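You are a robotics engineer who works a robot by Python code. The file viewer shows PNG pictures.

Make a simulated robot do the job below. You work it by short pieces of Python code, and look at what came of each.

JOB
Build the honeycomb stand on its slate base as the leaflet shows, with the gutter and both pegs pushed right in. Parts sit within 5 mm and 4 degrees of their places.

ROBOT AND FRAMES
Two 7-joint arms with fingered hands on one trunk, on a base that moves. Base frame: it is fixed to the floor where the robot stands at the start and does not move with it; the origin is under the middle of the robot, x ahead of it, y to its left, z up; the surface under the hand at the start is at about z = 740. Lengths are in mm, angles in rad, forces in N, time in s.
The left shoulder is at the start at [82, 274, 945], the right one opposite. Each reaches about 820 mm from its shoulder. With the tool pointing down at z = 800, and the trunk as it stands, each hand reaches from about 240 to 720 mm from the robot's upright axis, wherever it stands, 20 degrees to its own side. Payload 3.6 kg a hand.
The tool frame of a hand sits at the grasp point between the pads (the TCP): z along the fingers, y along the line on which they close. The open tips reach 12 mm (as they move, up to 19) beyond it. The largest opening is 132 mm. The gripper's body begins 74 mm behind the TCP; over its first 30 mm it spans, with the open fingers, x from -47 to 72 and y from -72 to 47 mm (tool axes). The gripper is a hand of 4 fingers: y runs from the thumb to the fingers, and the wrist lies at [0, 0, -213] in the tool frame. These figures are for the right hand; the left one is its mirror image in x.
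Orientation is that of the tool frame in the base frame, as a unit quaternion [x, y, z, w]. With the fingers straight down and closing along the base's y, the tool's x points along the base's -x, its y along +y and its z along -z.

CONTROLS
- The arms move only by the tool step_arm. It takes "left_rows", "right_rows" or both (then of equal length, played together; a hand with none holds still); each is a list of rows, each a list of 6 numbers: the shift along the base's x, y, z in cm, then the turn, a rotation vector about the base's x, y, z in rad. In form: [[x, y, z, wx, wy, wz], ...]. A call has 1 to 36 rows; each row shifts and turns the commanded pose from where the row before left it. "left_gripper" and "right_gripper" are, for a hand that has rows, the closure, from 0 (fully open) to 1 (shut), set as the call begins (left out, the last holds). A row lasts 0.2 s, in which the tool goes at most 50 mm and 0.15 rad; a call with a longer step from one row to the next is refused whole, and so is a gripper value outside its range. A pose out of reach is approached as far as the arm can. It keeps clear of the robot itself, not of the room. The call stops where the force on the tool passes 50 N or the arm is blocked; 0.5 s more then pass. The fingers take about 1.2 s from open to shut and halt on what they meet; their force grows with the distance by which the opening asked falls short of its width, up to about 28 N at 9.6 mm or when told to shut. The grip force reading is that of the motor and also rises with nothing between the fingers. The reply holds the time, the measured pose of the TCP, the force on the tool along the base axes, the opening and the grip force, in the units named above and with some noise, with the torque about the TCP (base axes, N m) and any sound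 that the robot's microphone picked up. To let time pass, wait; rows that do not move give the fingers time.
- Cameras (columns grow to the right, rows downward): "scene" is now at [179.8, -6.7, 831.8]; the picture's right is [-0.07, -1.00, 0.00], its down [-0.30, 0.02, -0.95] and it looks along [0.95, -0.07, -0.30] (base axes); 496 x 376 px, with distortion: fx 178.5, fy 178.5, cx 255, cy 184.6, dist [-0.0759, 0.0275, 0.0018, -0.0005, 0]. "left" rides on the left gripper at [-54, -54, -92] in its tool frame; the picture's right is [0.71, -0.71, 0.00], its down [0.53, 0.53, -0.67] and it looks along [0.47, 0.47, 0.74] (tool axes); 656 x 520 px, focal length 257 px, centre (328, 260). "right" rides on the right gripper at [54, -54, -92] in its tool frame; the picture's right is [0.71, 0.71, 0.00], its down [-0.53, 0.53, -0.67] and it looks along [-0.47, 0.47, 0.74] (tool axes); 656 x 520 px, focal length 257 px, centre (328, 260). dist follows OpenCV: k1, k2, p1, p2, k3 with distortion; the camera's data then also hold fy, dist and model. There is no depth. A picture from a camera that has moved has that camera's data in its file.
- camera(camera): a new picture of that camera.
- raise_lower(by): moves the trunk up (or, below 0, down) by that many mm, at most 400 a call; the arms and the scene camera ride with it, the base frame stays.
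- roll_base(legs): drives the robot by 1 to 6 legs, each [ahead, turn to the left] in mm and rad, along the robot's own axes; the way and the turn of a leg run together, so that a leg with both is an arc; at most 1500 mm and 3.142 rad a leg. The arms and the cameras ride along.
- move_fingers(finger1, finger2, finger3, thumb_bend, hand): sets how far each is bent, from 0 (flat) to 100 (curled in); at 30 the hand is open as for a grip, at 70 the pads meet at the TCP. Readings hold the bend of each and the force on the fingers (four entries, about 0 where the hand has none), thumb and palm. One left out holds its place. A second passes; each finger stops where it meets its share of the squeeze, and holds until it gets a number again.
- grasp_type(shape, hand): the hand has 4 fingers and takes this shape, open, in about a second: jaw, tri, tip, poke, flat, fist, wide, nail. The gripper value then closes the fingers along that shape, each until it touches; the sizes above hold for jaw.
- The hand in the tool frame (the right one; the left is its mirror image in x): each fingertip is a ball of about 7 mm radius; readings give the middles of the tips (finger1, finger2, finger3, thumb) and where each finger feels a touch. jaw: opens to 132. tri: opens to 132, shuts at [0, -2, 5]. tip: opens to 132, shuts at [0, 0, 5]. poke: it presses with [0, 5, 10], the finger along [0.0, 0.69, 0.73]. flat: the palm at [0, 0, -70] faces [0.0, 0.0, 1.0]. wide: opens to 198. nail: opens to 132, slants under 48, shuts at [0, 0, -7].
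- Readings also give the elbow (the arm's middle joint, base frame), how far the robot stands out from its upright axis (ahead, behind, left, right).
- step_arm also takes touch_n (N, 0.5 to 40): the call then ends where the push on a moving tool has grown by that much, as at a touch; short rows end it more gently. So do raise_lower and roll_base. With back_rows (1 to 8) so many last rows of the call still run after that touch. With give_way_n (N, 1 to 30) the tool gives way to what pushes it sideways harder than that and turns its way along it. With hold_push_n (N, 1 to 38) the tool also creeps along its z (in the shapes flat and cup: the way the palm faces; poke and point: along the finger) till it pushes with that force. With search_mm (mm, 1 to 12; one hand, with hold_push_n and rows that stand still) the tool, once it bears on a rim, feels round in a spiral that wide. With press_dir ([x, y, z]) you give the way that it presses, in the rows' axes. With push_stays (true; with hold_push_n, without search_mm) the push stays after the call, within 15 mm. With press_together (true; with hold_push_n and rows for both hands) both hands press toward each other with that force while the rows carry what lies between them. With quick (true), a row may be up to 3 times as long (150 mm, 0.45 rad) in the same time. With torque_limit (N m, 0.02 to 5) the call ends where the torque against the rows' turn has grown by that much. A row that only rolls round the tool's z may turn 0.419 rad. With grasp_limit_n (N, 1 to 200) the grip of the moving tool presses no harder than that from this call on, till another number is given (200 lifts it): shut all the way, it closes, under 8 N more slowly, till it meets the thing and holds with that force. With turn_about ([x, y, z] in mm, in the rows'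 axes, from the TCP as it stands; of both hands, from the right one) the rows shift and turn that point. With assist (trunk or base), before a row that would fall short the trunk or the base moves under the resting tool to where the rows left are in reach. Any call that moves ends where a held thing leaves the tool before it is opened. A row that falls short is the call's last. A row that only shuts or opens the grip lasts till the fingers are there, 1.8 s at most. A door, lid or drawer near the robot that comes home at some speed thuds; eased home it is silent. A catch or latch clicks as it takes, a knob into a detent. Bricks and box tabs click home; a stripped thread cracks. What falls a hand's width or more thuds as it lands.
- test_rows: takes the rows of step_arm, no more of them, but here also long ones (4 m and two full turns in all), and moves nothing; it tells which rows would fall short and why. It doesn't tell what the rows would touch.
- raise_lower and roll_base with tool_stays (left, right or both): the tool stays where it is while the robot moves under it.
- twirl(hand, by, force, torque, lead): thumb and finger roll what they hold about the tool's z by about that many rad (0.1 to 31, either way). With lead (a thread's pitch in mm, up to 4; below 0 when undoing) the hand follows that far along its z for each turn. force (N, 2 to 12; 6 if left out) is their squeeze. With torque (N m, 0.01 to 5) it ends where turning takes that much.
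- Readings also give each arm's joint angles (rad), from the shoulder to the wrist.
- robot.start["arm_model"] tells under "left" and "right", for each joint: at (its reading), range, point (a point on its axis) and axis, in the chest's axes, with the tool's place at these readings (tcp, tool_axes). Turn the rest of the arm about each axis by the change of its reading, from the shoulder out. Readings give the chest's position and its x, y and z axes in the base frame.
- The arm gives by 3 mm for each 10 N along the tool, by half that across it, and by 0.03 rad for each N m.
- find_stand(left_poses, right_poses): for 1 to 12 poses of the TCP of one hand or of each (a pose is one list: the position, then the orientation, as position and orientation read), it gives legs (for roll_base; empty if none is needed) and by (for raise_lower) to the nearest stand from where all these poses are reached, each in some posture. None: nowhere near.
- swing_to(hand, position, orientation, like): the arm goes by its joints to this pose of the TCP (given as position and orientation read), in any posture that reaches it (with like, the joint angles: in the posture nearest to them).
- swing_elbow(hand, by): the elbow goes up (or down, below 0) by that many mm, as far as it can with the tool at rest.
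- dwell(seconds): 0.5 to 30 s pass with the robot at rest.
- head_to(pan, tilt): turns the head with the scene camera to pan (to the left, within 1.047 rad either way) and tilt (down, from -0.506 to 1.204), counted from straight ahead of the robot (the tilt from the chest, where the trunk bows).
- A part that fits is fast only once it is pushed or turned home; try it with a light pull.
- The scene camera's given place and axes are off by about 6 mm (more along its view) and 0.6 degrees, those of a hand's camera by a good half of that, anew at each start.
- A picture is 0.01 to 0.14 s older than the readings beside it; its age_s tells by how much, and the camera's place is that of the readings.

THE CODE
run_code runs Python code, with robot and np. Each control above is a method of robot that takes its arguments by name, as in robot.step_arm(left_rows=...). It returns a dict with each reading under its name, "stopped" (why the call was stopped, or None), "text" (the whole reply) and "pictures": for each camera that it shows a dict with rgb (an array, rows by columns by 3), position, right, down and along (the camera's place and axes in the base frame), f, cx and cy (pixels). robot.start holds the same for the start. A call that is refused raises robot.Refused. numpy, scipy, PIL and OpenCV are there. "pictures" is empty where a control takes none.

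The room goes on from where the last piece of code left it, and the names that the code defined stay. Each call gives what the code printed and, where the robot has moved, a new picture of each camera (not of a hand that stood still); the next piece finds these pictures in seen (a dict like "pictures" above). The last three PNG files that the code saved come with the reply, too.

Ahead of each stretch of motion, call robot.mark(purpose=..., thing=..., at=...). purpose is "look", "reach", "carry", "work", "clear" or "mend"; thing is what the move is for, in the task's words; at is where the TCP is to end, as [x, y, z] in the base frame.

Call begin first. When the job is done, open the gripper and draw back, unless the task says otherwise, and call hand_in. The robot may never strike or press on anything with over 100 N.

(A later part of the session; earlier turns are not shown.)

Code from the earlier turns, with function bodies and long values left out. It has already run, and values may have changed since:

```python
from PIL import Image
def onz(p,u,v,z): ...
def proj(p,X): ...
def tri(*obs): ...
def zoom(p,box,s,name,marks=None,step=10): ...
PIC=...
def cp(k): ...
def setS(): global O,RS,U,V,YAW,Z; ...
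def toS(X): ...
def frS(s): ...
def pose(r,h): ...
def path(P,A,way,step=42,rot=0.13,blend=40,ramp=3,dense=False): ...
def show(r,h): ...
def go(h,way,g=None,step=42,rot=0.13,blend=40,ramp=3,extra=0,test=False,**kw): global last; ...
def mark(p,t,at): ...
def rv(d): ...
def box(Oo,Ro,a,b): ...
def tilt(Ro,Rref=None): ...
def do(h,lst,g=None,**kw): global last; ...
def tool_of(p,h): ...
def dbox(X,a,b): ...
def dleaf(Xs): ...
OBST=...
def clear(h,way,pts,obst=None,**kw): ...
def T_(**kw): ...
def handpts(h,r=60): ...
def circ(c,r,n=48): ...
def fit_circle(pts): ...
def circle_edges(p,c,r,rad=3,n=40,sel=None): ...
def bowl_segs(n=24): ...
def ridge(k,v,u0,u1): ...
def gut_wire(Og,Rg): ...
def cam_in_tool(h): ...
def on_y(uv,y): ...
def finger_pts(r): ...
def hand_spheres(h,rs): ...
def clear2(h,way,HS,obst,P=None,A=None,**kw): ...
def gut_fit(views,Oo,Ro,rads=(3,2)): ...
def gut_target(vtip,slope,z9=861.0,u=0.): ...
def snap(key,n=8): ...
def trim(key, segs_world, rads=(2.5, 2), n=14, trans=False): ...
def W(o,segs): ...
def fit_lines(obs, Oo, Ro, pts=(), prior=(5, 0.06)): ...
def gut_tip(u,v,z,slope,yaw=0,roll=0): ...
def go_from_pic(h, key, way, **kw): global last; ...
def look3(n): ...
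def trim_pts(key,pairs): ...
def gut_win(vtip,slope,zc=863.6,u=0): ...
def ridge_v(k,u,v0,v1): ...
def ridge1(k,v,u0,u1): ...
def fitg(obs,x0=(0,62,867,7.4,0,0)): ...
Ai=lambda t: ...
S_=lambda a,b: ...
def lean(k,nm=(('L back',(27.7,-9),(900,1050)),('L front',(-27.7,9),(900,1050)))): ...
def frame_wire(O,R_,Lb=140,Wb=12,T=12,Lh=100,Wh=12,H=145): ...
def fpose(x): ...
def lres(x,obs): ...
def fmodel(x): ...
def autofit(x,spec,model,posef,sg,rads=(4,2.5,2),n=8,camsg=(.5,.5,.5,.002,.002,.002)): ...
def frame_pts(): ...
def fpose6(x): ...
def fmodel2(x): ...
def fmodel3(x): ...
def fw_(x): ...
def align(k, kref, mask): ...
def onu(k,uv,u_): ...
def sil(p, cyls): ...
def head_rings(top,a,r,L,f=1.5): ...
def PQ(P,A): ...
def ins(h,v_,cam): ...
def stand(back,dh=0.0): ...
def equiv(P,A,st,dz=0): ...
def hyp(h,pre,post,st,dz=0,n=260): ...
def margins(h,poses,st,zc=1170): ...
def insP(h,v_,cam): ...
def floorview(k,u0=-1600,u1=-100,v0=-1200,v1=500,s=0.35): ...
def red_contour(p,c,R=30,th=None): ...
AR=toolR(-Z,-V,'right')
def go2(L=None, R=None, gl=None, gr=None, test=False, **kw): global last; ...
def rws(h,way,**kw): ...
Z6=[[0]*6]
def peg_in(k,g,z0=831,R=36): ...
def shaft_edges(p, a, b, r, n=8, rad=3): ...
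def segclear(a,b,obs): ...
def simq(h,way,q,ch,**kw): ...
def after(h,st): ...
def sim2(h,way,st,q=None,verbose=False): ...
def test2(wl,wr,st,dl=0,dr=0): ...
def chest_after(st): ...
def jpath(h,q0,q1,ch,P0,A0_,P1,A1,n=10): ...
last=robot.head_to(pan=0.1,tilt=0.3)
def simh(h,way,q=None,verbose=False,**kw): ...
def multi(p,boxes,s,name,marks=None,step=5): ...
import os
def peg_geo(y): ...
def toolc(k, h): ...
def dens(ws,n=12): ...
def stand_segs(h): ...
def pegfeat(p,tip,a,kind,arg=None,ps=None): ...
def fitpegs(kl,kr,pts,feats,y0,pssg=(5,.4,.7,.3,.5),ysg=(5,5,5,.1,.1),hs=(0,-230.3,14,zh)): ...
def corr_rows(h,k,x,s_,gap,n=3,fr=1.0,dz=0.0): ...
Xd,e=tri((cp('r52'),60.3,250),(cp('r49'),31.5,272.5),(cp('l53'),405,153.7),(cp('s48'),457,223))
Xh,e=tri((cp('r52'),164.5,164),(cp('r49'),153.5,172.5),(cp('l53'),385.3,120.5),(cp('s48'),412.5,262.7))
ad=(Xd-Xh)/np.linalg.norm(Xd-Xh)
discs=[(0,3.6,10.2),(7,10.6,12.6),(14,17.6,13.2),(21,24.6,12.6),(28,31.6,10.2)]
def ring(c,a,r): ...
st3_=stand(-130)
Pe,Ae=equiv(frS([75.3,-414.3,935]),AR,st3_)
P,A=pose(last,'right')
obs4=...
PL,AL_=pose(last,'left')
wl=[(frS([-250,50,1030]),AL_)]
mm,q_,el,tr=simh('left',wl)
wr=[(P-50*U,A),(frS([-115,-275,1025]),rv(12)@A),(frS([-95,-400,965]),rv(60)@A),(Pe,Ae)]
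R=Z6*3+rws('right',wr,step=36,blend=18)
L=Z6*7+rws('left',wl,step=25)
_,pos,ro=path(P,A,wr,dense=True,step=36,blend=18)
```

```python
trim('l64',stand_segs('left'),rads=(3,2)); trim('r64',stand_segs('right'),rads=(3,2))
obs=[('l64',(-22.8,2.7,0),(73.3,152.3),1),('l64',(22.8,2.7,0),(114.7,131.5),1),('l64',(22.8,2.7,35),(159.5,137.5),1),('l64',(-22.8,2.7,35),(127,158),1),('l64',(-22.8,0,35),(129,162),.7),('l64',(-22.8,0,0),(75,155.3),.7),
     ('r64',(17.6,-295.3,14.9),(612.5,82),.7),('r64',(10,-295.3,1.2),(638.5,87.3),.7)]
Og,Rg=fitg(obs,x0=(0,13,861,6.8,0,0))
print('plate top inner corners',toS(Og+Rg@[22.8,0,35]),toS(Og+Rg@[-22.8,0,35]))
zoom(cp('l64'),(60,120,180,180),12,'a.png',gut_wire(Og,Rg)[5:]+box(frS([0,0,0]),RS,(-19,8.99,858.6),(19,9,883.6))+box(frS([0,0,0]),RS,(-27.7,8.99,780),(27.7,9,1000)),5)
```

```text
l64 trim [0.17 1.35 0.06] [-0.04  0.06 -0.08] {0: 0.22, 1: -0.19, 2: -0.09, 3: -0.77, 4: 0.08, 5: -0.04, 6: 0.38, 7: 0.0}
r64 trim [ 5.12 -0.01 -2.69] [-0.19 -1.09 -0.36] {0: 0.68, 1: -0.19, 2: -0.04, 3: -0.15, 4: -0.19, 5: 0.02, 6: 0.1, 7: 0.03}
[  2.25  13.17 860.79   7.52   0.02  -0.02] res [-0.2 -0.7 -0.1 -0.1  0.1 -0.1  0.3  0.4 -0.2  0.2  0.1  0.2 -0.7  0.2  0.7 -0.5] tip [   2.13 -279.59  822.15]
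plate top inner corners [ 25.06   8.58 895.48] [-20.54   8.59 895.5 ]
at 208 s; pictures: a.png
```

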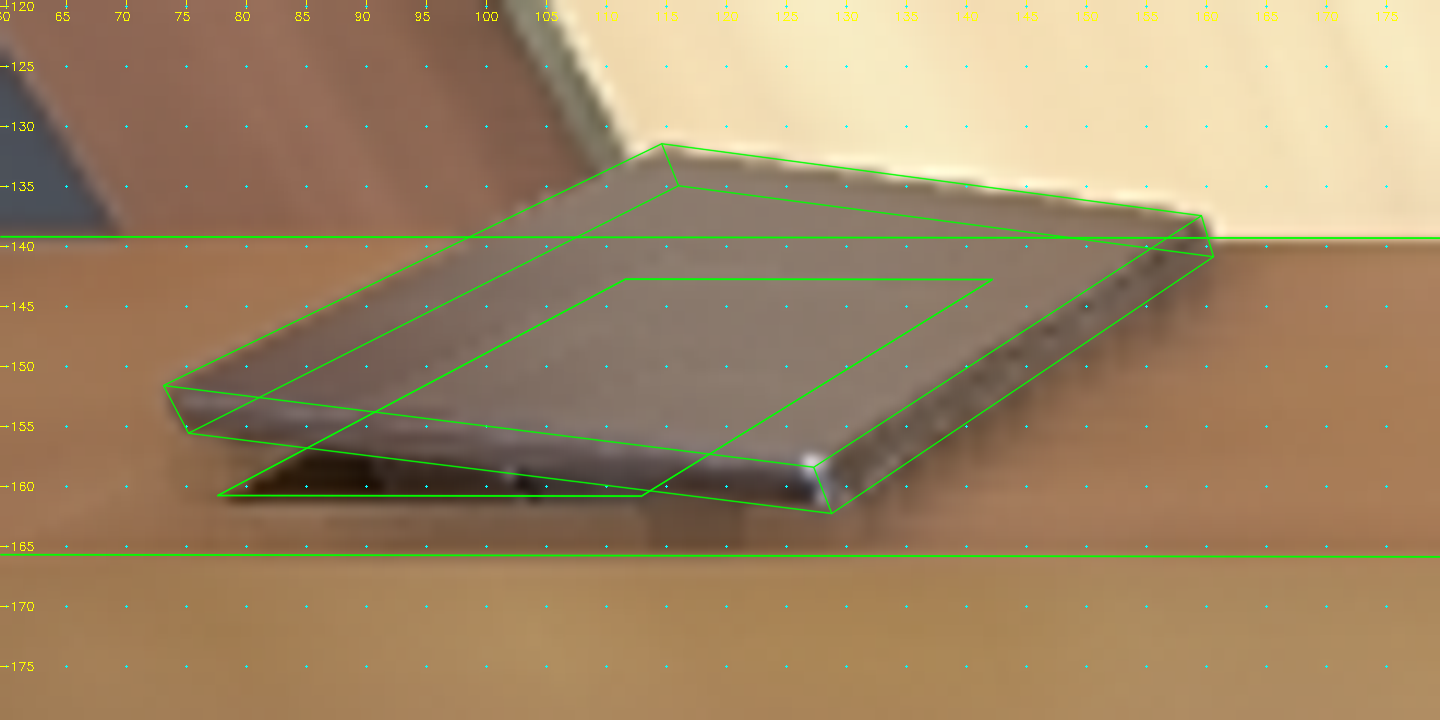

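```python
mark('reach','dipper',frS([75.6,-414.3,870.5]))
last=robot.roll_base(legs=[[130,0]]); print(last['robot x, y, heading'],last['stopped']); show(last,'right'); show(last,'left')
for c_ in 'lsr': snap(c_+'67',6)
Pt,At=tool_of(PIC['r67'],'right'); print(toS(Pt),tilt(At,AR))
zoom(cp('r67'),(270,120,420,300),7,'a.png',[ring(Xd,ad,10),ring(Xd-ad*13,ad,12.3),ring(Xh,Z,5.5),ring(frS([56.07,-325.47,772.25]),Z,5.5)])
zoom(cp('s67'),(280,130,450,320),7,'b.png',[ring(Xd,ad,10),ring(Xh,Z,5.5),ring(frS([56.07,-325.47,772.25]),Z,5.5)])
```

```text
[-164.1, 26.8, 0.169] None
t 209.8 stopped: None | S [  77.06 -413.51  935.4 ] F [-0.17 -0.23 -1.1 ] T [-0.02  0.02  0.04] w 58.7 gf 0.1
  q [1.452, 0.805, -1.379, 1.332, 1.628, -1.442, -1.223] elbowS [ -72. -661. 1185.] ff [0.1, 0.1, 0.1, 0.0, 0.1, 0.0]
t 209.8 stopped: None | S [-125.71   91.84 1030.8 ] F [-0.95 -1.05 -0.4 ] T [-0.04 -0.03 -0.01] w 53.0 gf 0.0
  q [1.108, 1.545, -1.655, 2.196, -0.916, -0.838, 0.049] elbowS [-542.  212. 1199.] ff [0.0, 0.0, 0.1, 0.1, 0.1, 0.1]
[  78.54 -413.34  935.03] [ 0.02  0.03 -0.01]
at 210 s; pictures: scene, right, left, a.png, b.png
```

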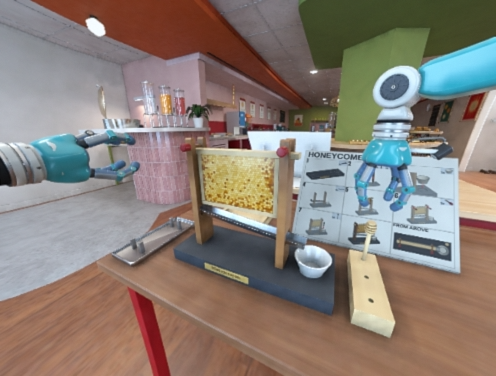

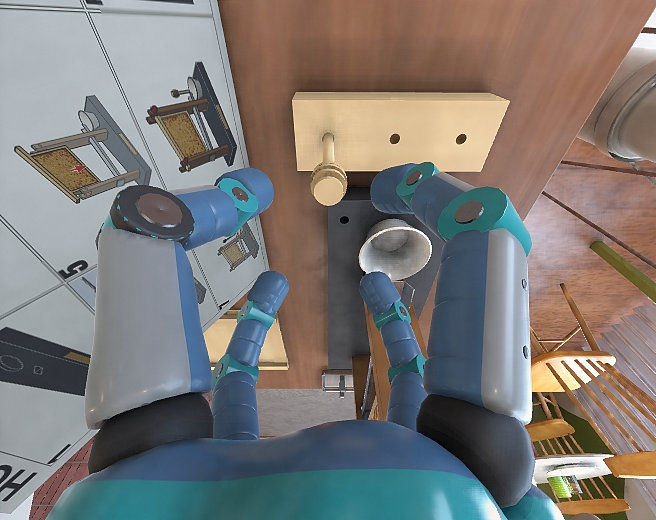

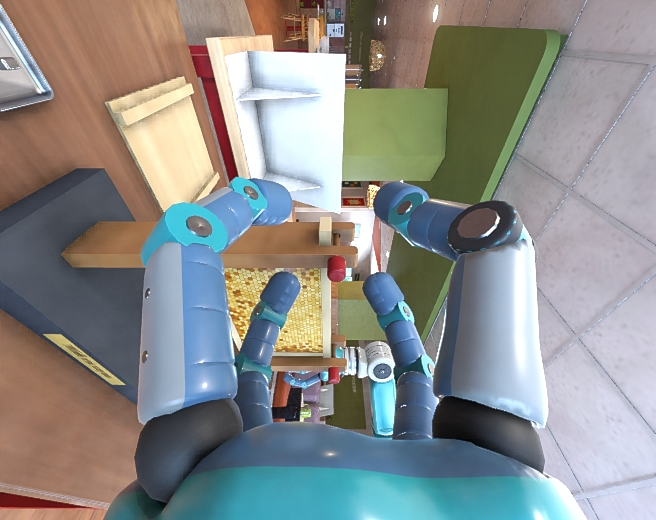

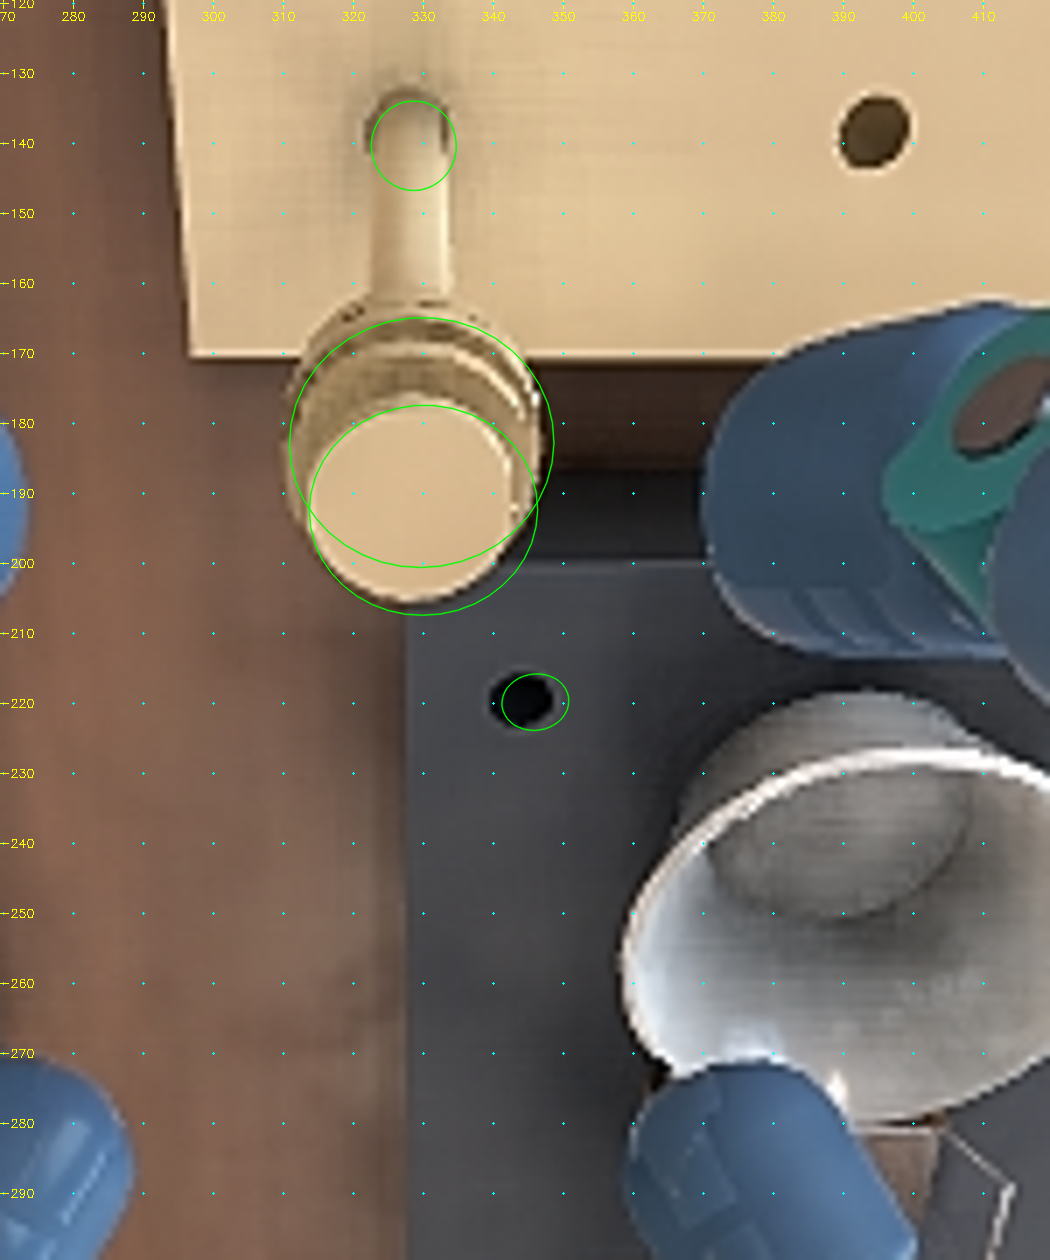

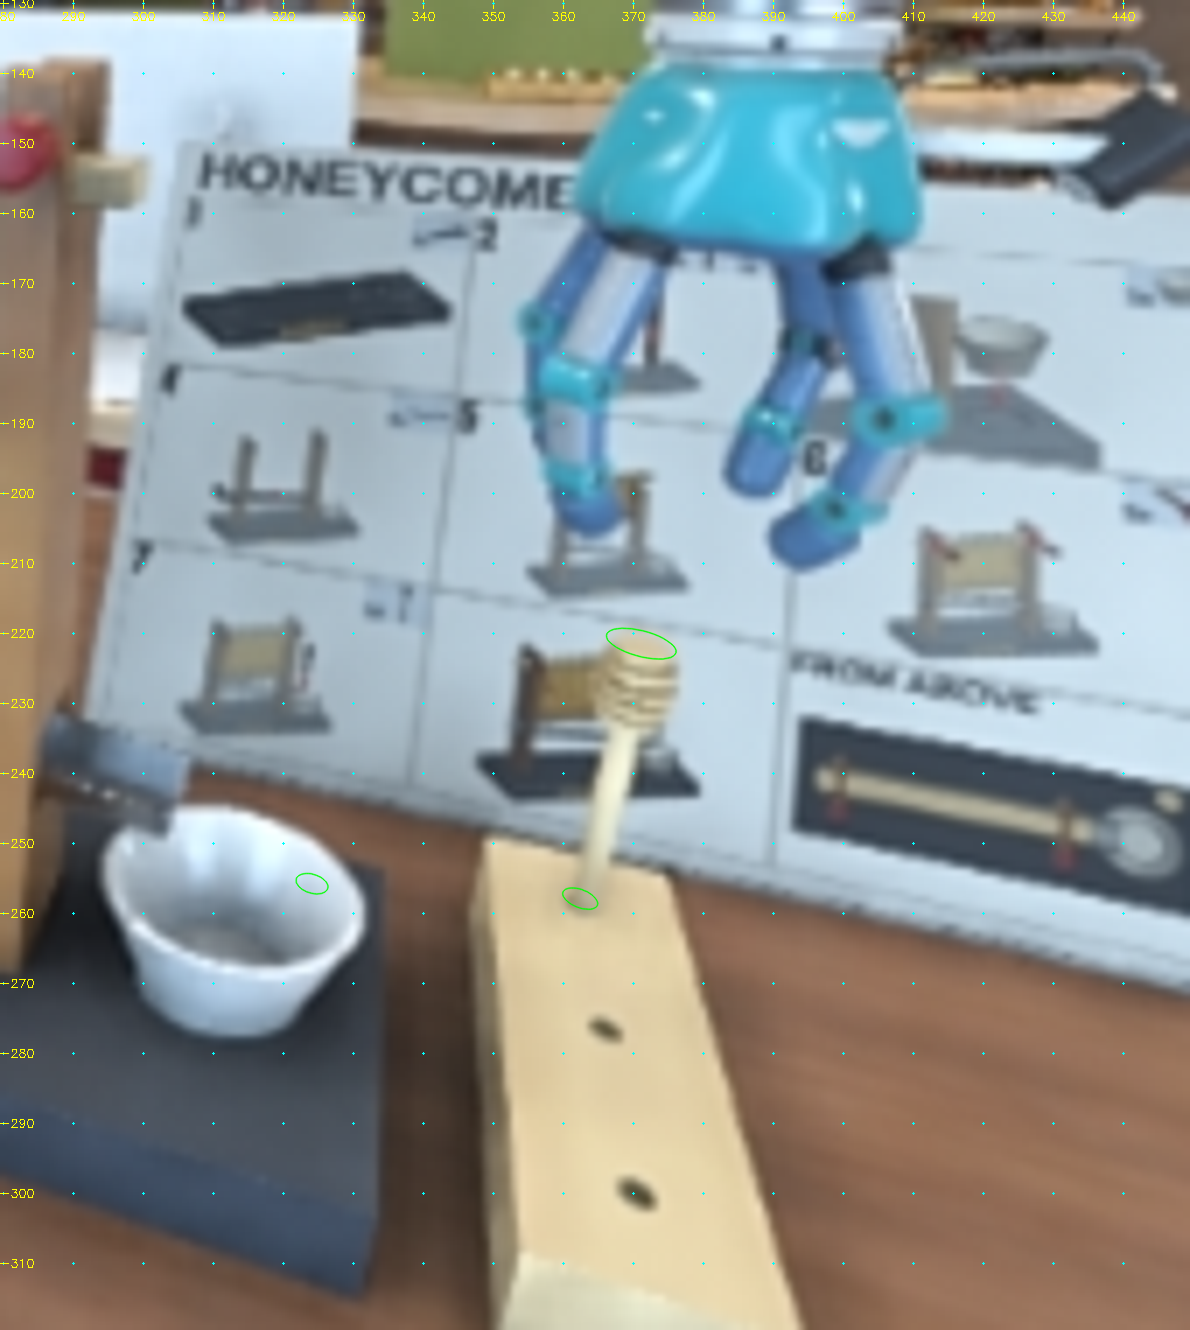

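```python
p=cp('r67'); Dt=onz(p,328.4,191.3,878.3); Db=onz(p,327.6,138.4,777.2); Dh=onz(p,344.0,219.5,772.25); print(toS(Dt),toS(Db),toS(Dh),'block->slate',toS(Dh)-toS(Db))
d=(Dt-7.8*Z-Pt)@RS; print(d)
do('right',[([d[0]*.2,d[1]*.2,-10],1),([d[0]*.8,d[1]*.8,d[2]+21],2),([0,0,-8],1),([0,0,-3],1)],g=0.66)
snap('r68',4); snap('s68',4); Pt,At=tool_of(PIC['r68'],'right'); print(toS(Pt),tilt(At,AR))
zoom(cp('r68'),(230,150,420,340),6,'a.png',[ring(Pt+7.8*Z,Z,9.6),ring(Pt-5.2*Z,Z,12.3)])
zoom(cp('s68'),(330,170,420,270),11,'b.png',None)
```

```text
[  76.53 -415.53  878.3 ] [  77.01 -415.54  777.2 ] [  58.29 -325.86  772.25] block->slate [-18.72  89.68  -4.95]
[ -2.01  -2.2  -64.53]
t 211.1 stopped: None | S [  74.64 -416.91  869.5 ] F [-0.31  0.05 -0.5 ] T [-0.01 -0.   -0.02] w 43.4 gf 0.2
  q [1.332, 0.745, -1.405, 1.285, 1.541, -1.333, -1.236] elbowS [ -74. -657. 1154.] ff [0.1, 0.1, 0.0, 0.0, 0.0, 0.1]
[  75.16 -415.48  870.37] [-0.02  0.13  0.14]
at 211 s; pictures: scene, right, a.png, b.png
```

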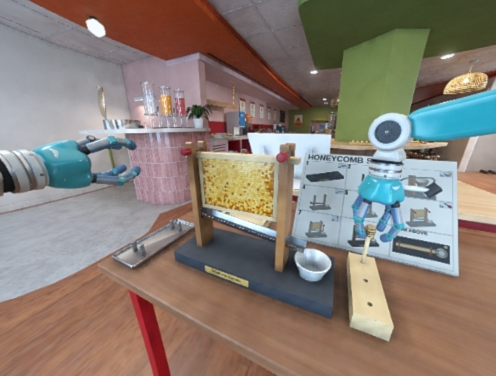

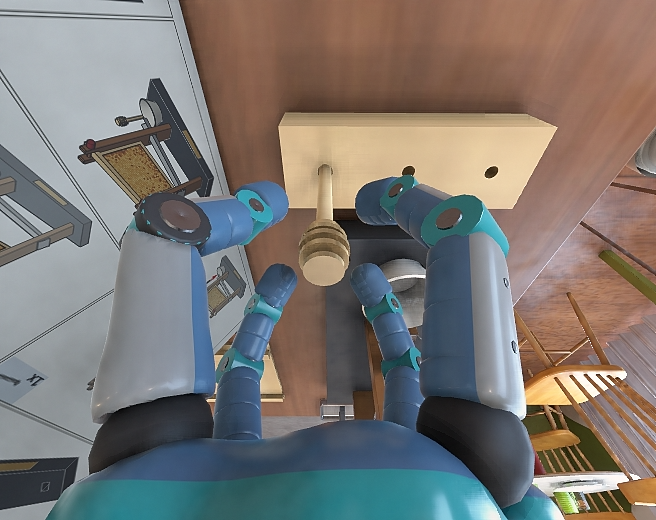

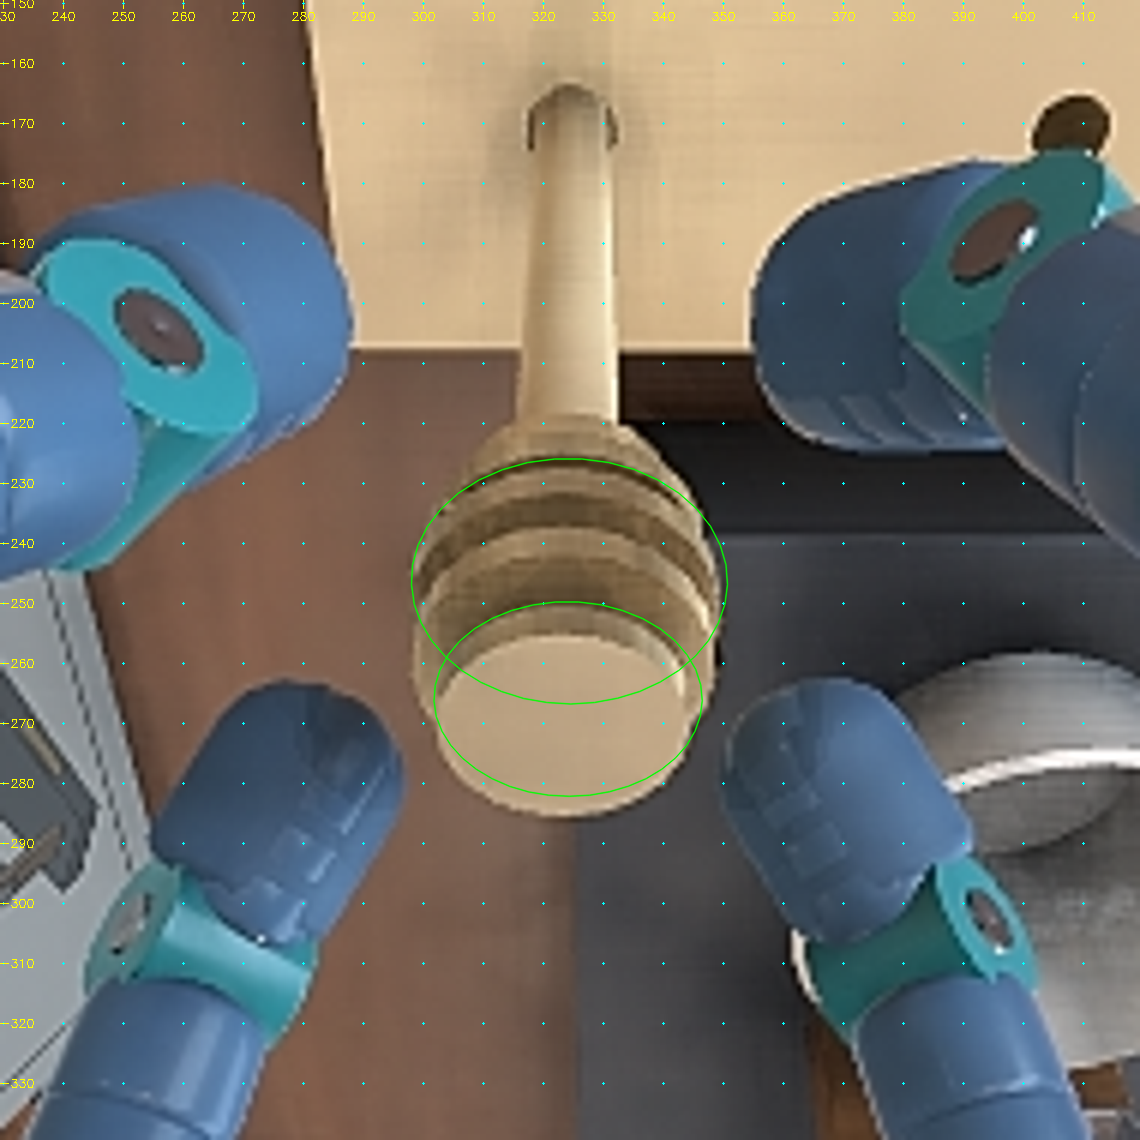

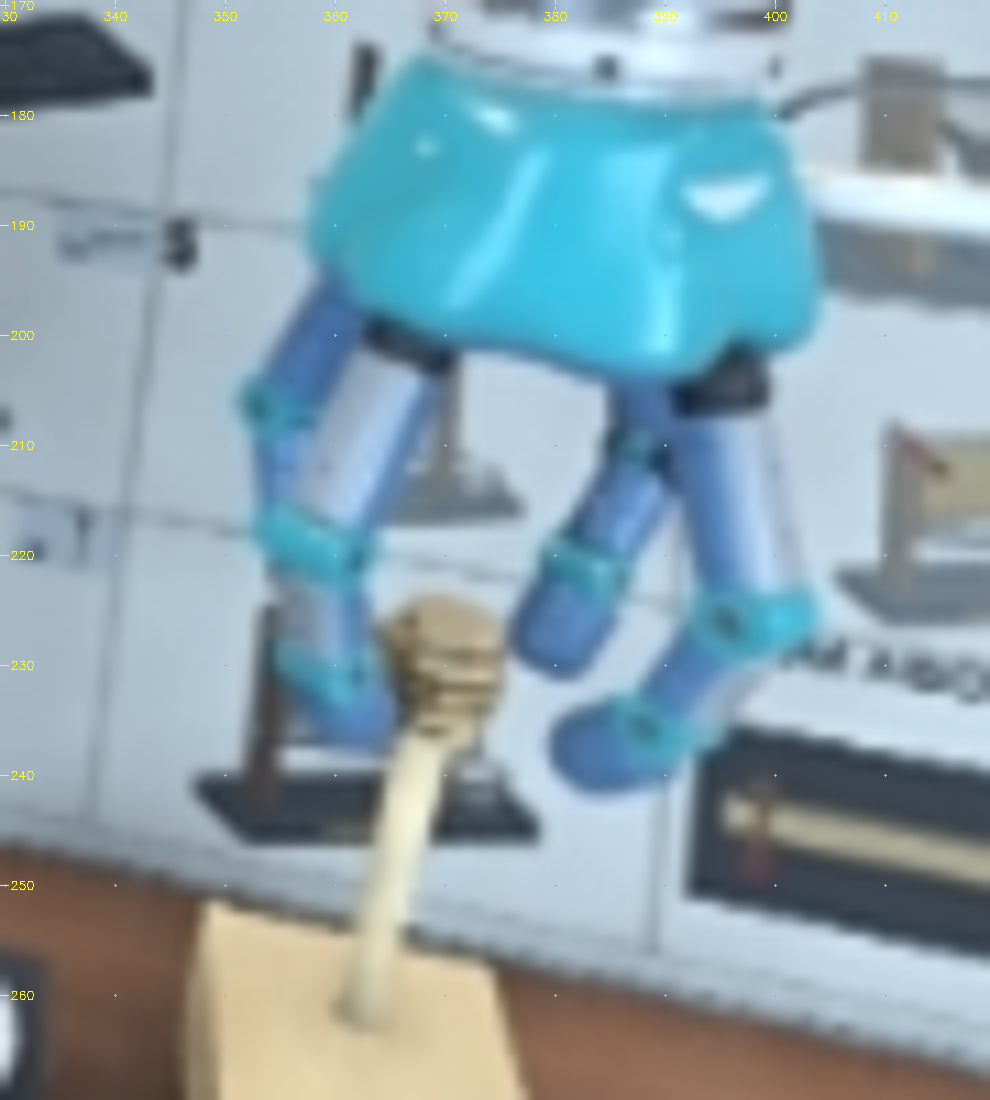

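```python
p=cp('r68'); Db=onz(p,324.5,171,777.2); print('hole rel tool',(Db-Pt)@RS)
Xt,e=tri((cp('r67'),328.4,191.3),(p,323.5,270.6)); print('top',toS(Xt),e,(Xt-Pt)@RS)
for z_ in (878.3,879.5,880.5): print(z_,(onz(p,323.5,270.6,z_)-Pt)@RS)
print(toS(onz(cp('r67'),328.4,191.3,880))-toS(onz(cp('r67'),327.6,138.4,777.2)))
```

```text
hole rel tool [  0.56   0.48 -93.17]
top [  75.95 -417.79  882.77] [array([1. , 0.1]), array([-1.4, -0.1])] [ 0.79 -2.3  12.4 ]
878.3 [0.29 2.12 7.93]
879.5 [0.26 0.94 9.13]
880.5 [ 0.24 -0.04 10.13]
[ -0.47  -0.87 102.8 ]
at 211 s; pictures: none, as the robot has not moved
```

```python
do('right',[([0.4,0.8,1.0],1),([0,0,0],7)],g=1.0,grasp_limit_n=18)
print(last['right_fingertips'])
snap('r69',4)
if min(last['right_finger forces'][i] for i in (0,1,2,4))>6:
    mark('carry','dipper',frS([57,-325.5,880]))
    do('right',[([0,0,4],1),([0,0,8],1),([0,0,30],3),([0,0,6],1)])
    print(last['right_fingertips'])
    snap('r70',6); snap('s70',6)
    zoom(cp('r70'),(270,120,390,300),7,'a.png',None)
    zoom(cp('s70'),(330,170,420,280),10,'b.png',None)
zoom(cp('r69'),(270,120,390,300),7,'c.png',None)
```

```text
t 212.9 stopped: None | S [  76.46 -416.23  870.  ] F [ 0.33 -0.15  0.3 ] T [-0.    0.02  0.  ] w 16.5 gf 17.9
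  q [1.333, 0.742, -1.405, 1.278, 1.543, -1.335, -1.237] elbowS [ -73. -653. 1154.] ff [15.5, 16.9, 16.2, 0.1, 17.7, 0.0]
  > right_touch: [[11.2, -0.2, 4.8], [0.4, 12.3, 5.7], [-12.1, -0.3, 4.7], [0.1, -10.3, 4.6]]
[[14.9, -0.3, 5.0], [0.1, 17.2, 4.8], [-14.9, 0.2, 5.3], [-0.4, -12.5, 5.0]]
t 214.5 stopped: None | S [  75.23 -415.41  918.7 ] F [-0.37  0.45  0.6 ] T [-0.    0.03  0.  ] w 16.5 gf 18.2
  q [1.417, 0.792, -1.398, 1.332, 1.606, -1.4, -1.22] elbowS [ -74. -660. 1183.] ff [15.5, 17.1, 16.3, 0.1, 17.7, 0.0]
  > right_touch: [[11.3, 0.1, 5.4], [0.0, 13.0, 5.3], [-11.3, -0.2, 4.6], [0.7, -9.8, 4.7]]
[[14.9, -0.3, 5.0], [0.1, 17.2, 4.8], [-14.9, 0.2, 5.3], [-0.4, -12.5, 5.0]]
at 215 s; pictures: scene, right, a.png, b.png, c.png
```

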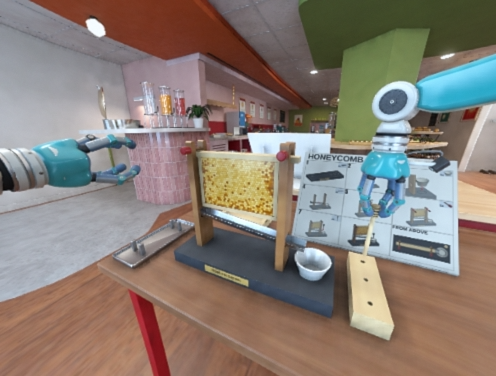

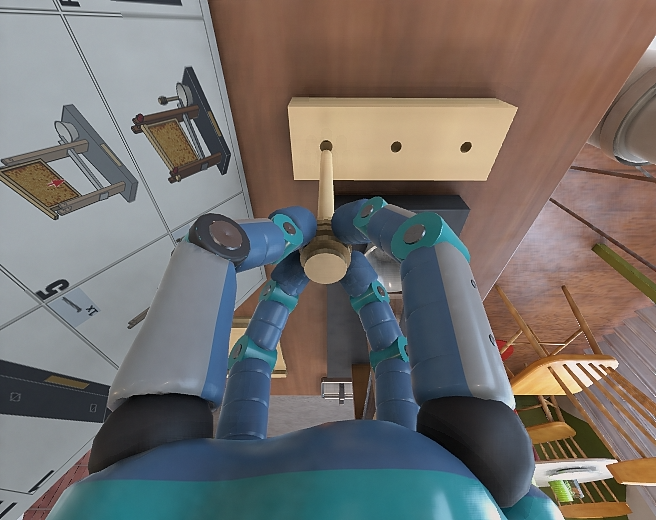

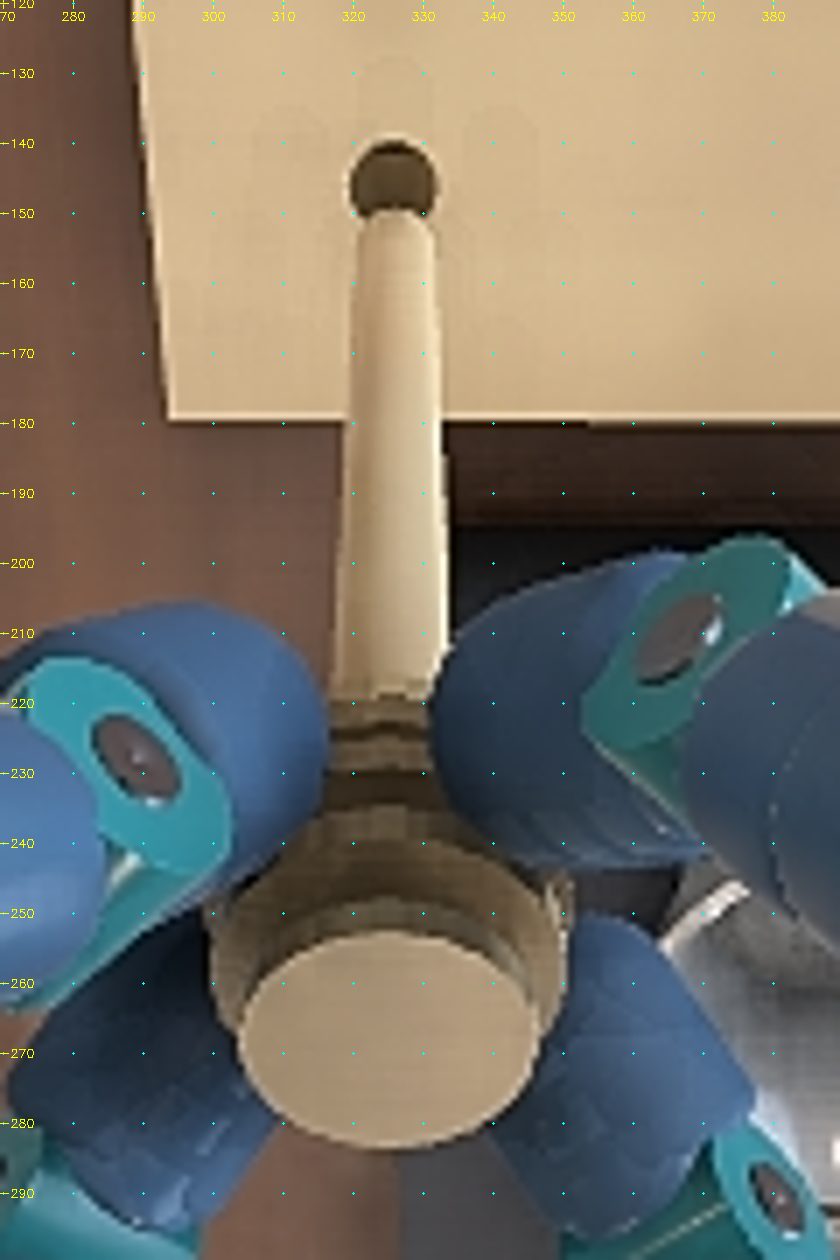

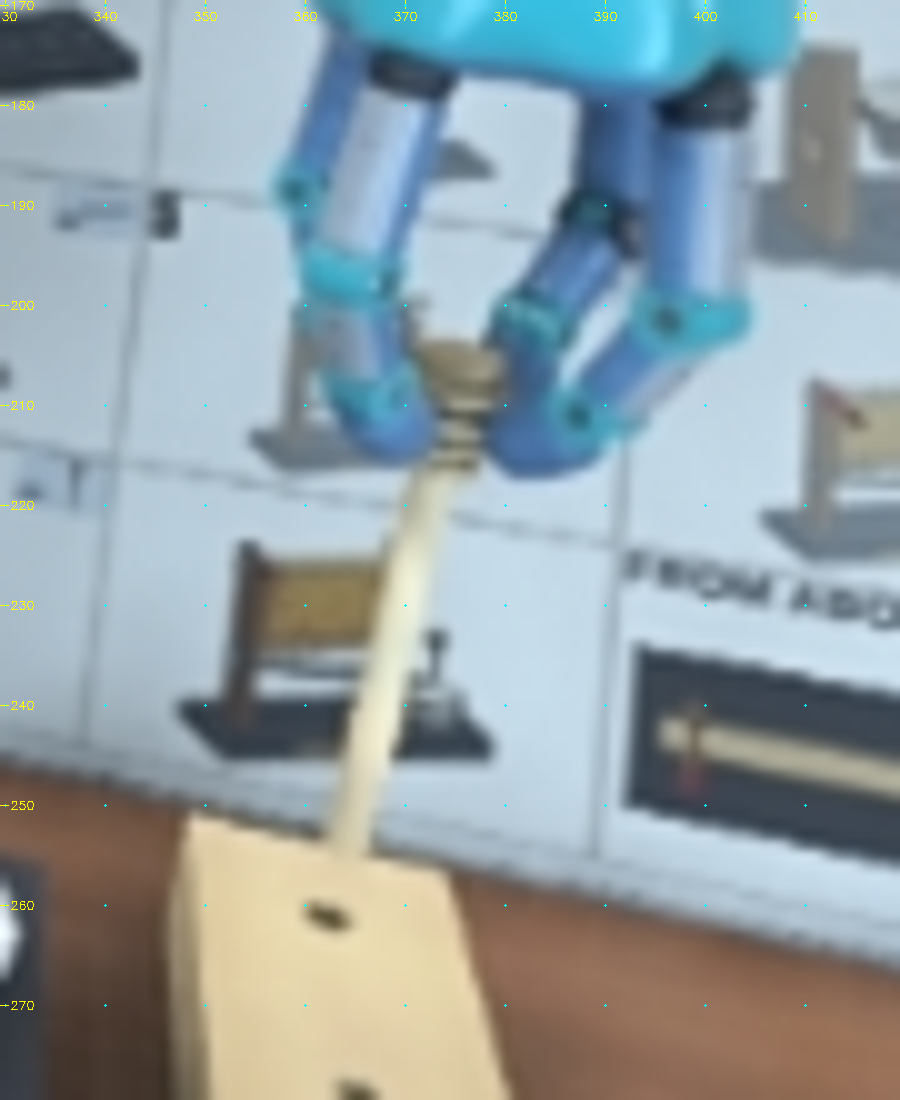

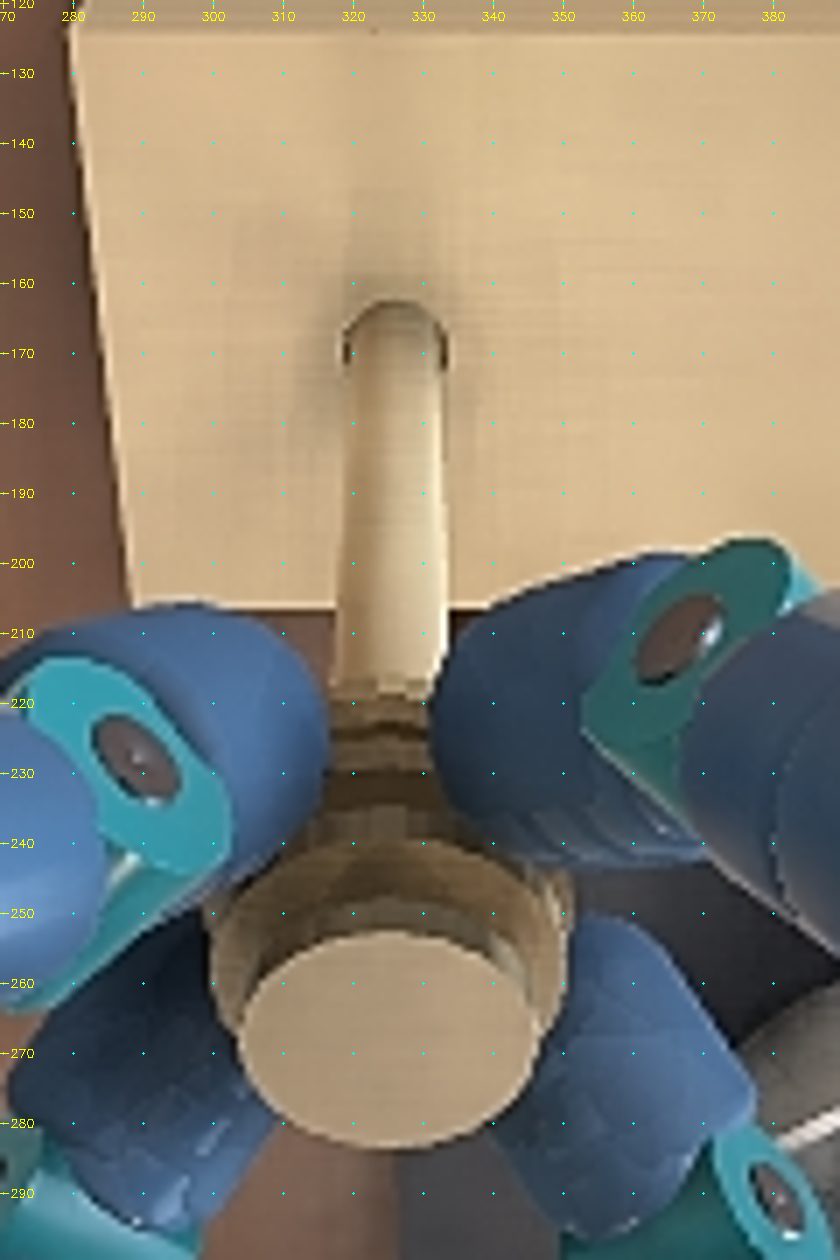

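```python
p=cp('r70'); Pt,At=tool_of(PIC['r70'],'right'); Db=onz(p,325.7,146.0,777.2)
def tiprow(p,X,r=4.5): return sil(p,[(X,Z,r-0.6),(X+0.6*Z,Z,r)])[:,1].min()
for hgt in (12,14,16,18,20): print(hgt,round(tiprow(p,Db+hgt*Z),1),np.round(proj(cp('s70'),Db+hgt*Z)[0]-proj(cp('s70'),Db)[0],1))
print('hole rel tool',(Db-Pt)@RS)
hgt=16.0
goal=frS(toS(Db)+[-18.7,89.7,0]); d=(goal-Db)@RS; d[2]=772.25+6-(777.2+hgt)
P,A=pose(last,'right'); w=[(P+RS@[d[0]*.65,d[1]*.65,0],A),(P+RS@d,A)]
print(d,clear2('right',w+[(P+RS@d-35*Z,A)],hand_spheres('right',[34]*4),{k:obs4[k] for k in ('postR','bar','bowl','gut')},step=20,blend=12))
go('right',w,step=20,blend=12,test=True)
```

```text
12 145.6 [ 1. -4.]
14 146.4 [ 1.1 -4.7]
16 147.3 [ 1.3 -5.4]
18 148.1 [ 1.4 -6. ]
20 149.0 [ 1.6 -6.7]
hole rel tool [  -0.14   -0.5  -142.5 ]
[-18.7   89.7  -14.95] {'postR': 38.8, 'bar': 23.5, 'bowl': 51.8, 'gut': 1.4}
7 every row is in reach
at 215 s; pictures: scene
```

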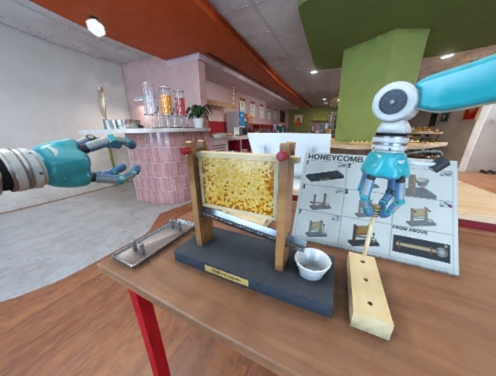

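```python
hgt=19.5; d[2]=772.25+6-(777.2+hgt)
w=[(P+RS@[d[0]*.6,d[1]*.6,-1],A),(P+RS@d,A)]
mark('carry','dipper',P+RS@d)
go('right',w,step=18,blend=12,extra=1)
snap('r71',8); snap('s71',8); Pt,At=tool_of(PIC['r71'],'right'); print(toS(Pt),tilt(At,AR))
zoom(cp('r71'),(300,125,355,200),14,'a.png',None,5)
zoom(cp('s71'),(295,180,365,280),11,'b.png',[ring(frS([56.07,-325.47,772.25]),Z,5.5),frS([[56.07,-325.47,z_] for z_ in range(780,900,10)])])
```

```text
t 216.7 stopped: None | S [  57.08 -324.9   899.7 ] F [-0.72 -0.61  0.  ] T [ 0.02  0.02 -0.04] w 16.5 gf 18.3
  q [1.443, 0.524, -1.391, 1.121, 1.569, -1.407, -1.162] elbowS [ -73. -579. 1160.] ff [15.5, 17.0, 16.3, 0.0, 17.6, 0.1]
  > right_touch: [[10.3, -0.1, 5.2], [-0.1, 13.3, 5.4], [-12.6, 0.0, 5.4], [-0.2, -9.6, 4.8]]
[  57.45 -323.78  900.65] [ 0.04 -0.04 -0.03]
at 217 s; pictures: scene, right, a.png, b.png
```

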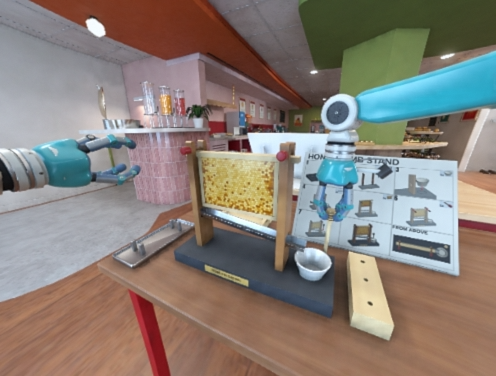

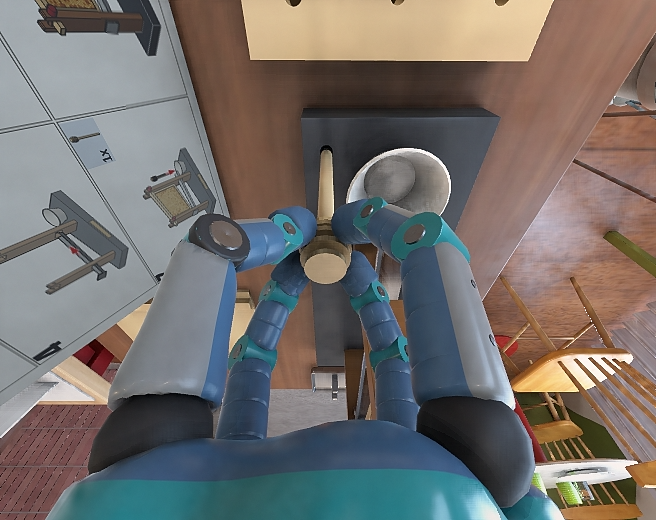

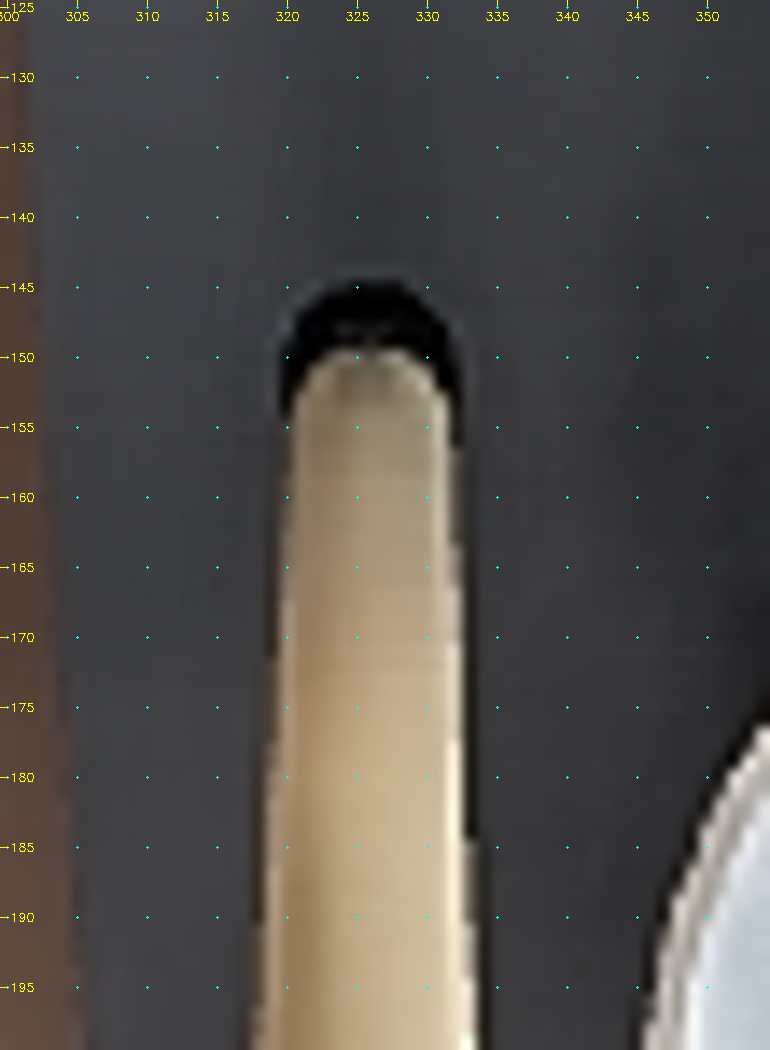

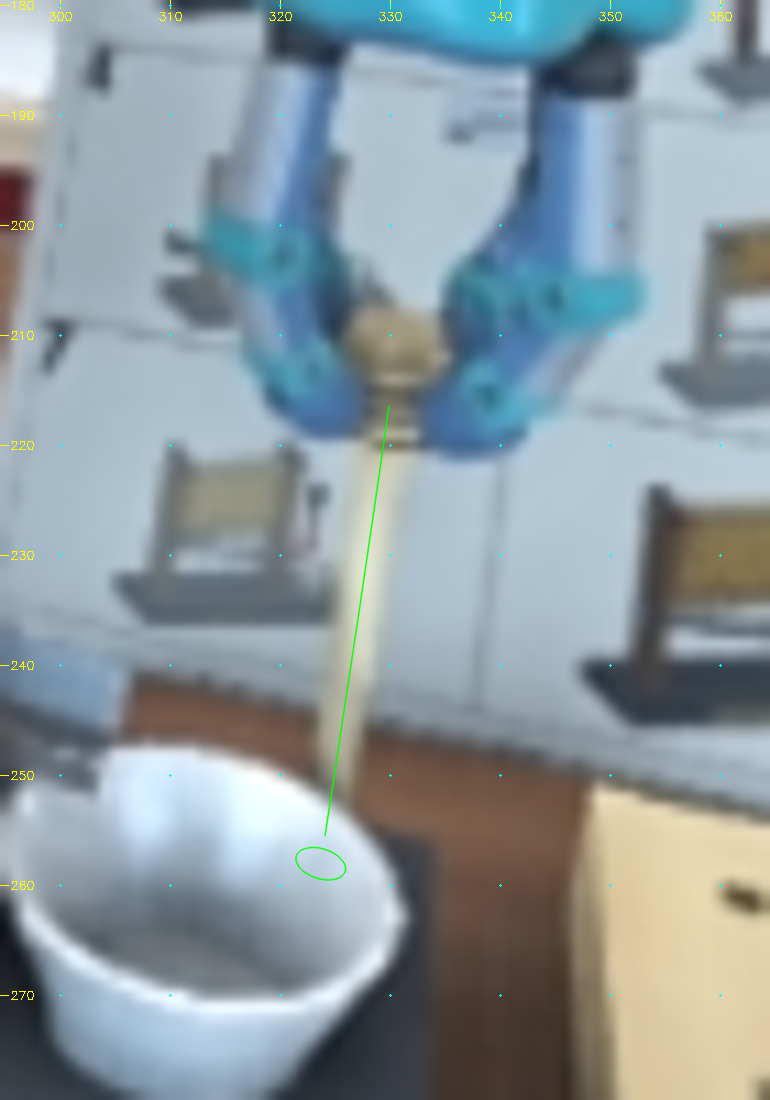

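```python
z0=toS(pose(last,'right')[0])[2]
mark('carry','dipper',frS([57,-325.8,872]))
do('right',[([0,-0.95,-1.5],1),([0,0,-8],4),([0,0,-12],3),([0,0,-15],7)],touch_n=2.5)
print('went down',z0-toS(pose(last,'right')[0])[2])
snap('r72',6); snap('s72',6)
zoom(cp('r72'),(285,135,365,300),7,'a.png',None,5)
```

```text
t 219.8 stopped: stopped in row 13 (right hand): the force on the tool changed by as much as was asked; the commanded pose now lies on the row's line, as far along as the tool got | S [  56.27 -325.53  870.5 ] F [-0.34 -0.46  3.  ] T [-0.03 -0.03 -0.02] w 16.5 gf 17.9
  q [1.407, 0.497, -1.424, 1.086, 1.555, -1.351, -1.175] elbowS [ -78. -575. 1150.] ff [15.8, 17.5, 16.5, 0.0, 18.0, 0.0]
  > right_touch: [[10.8, 0.2, 4.3], [-0.1, 12.1, 5.5], [-11.8, -0.4, 4.9], [-0.1, -9.5, 4.6]]
went down 29.200000000000045
at 220 s; pictures: scene, right, a.png
```

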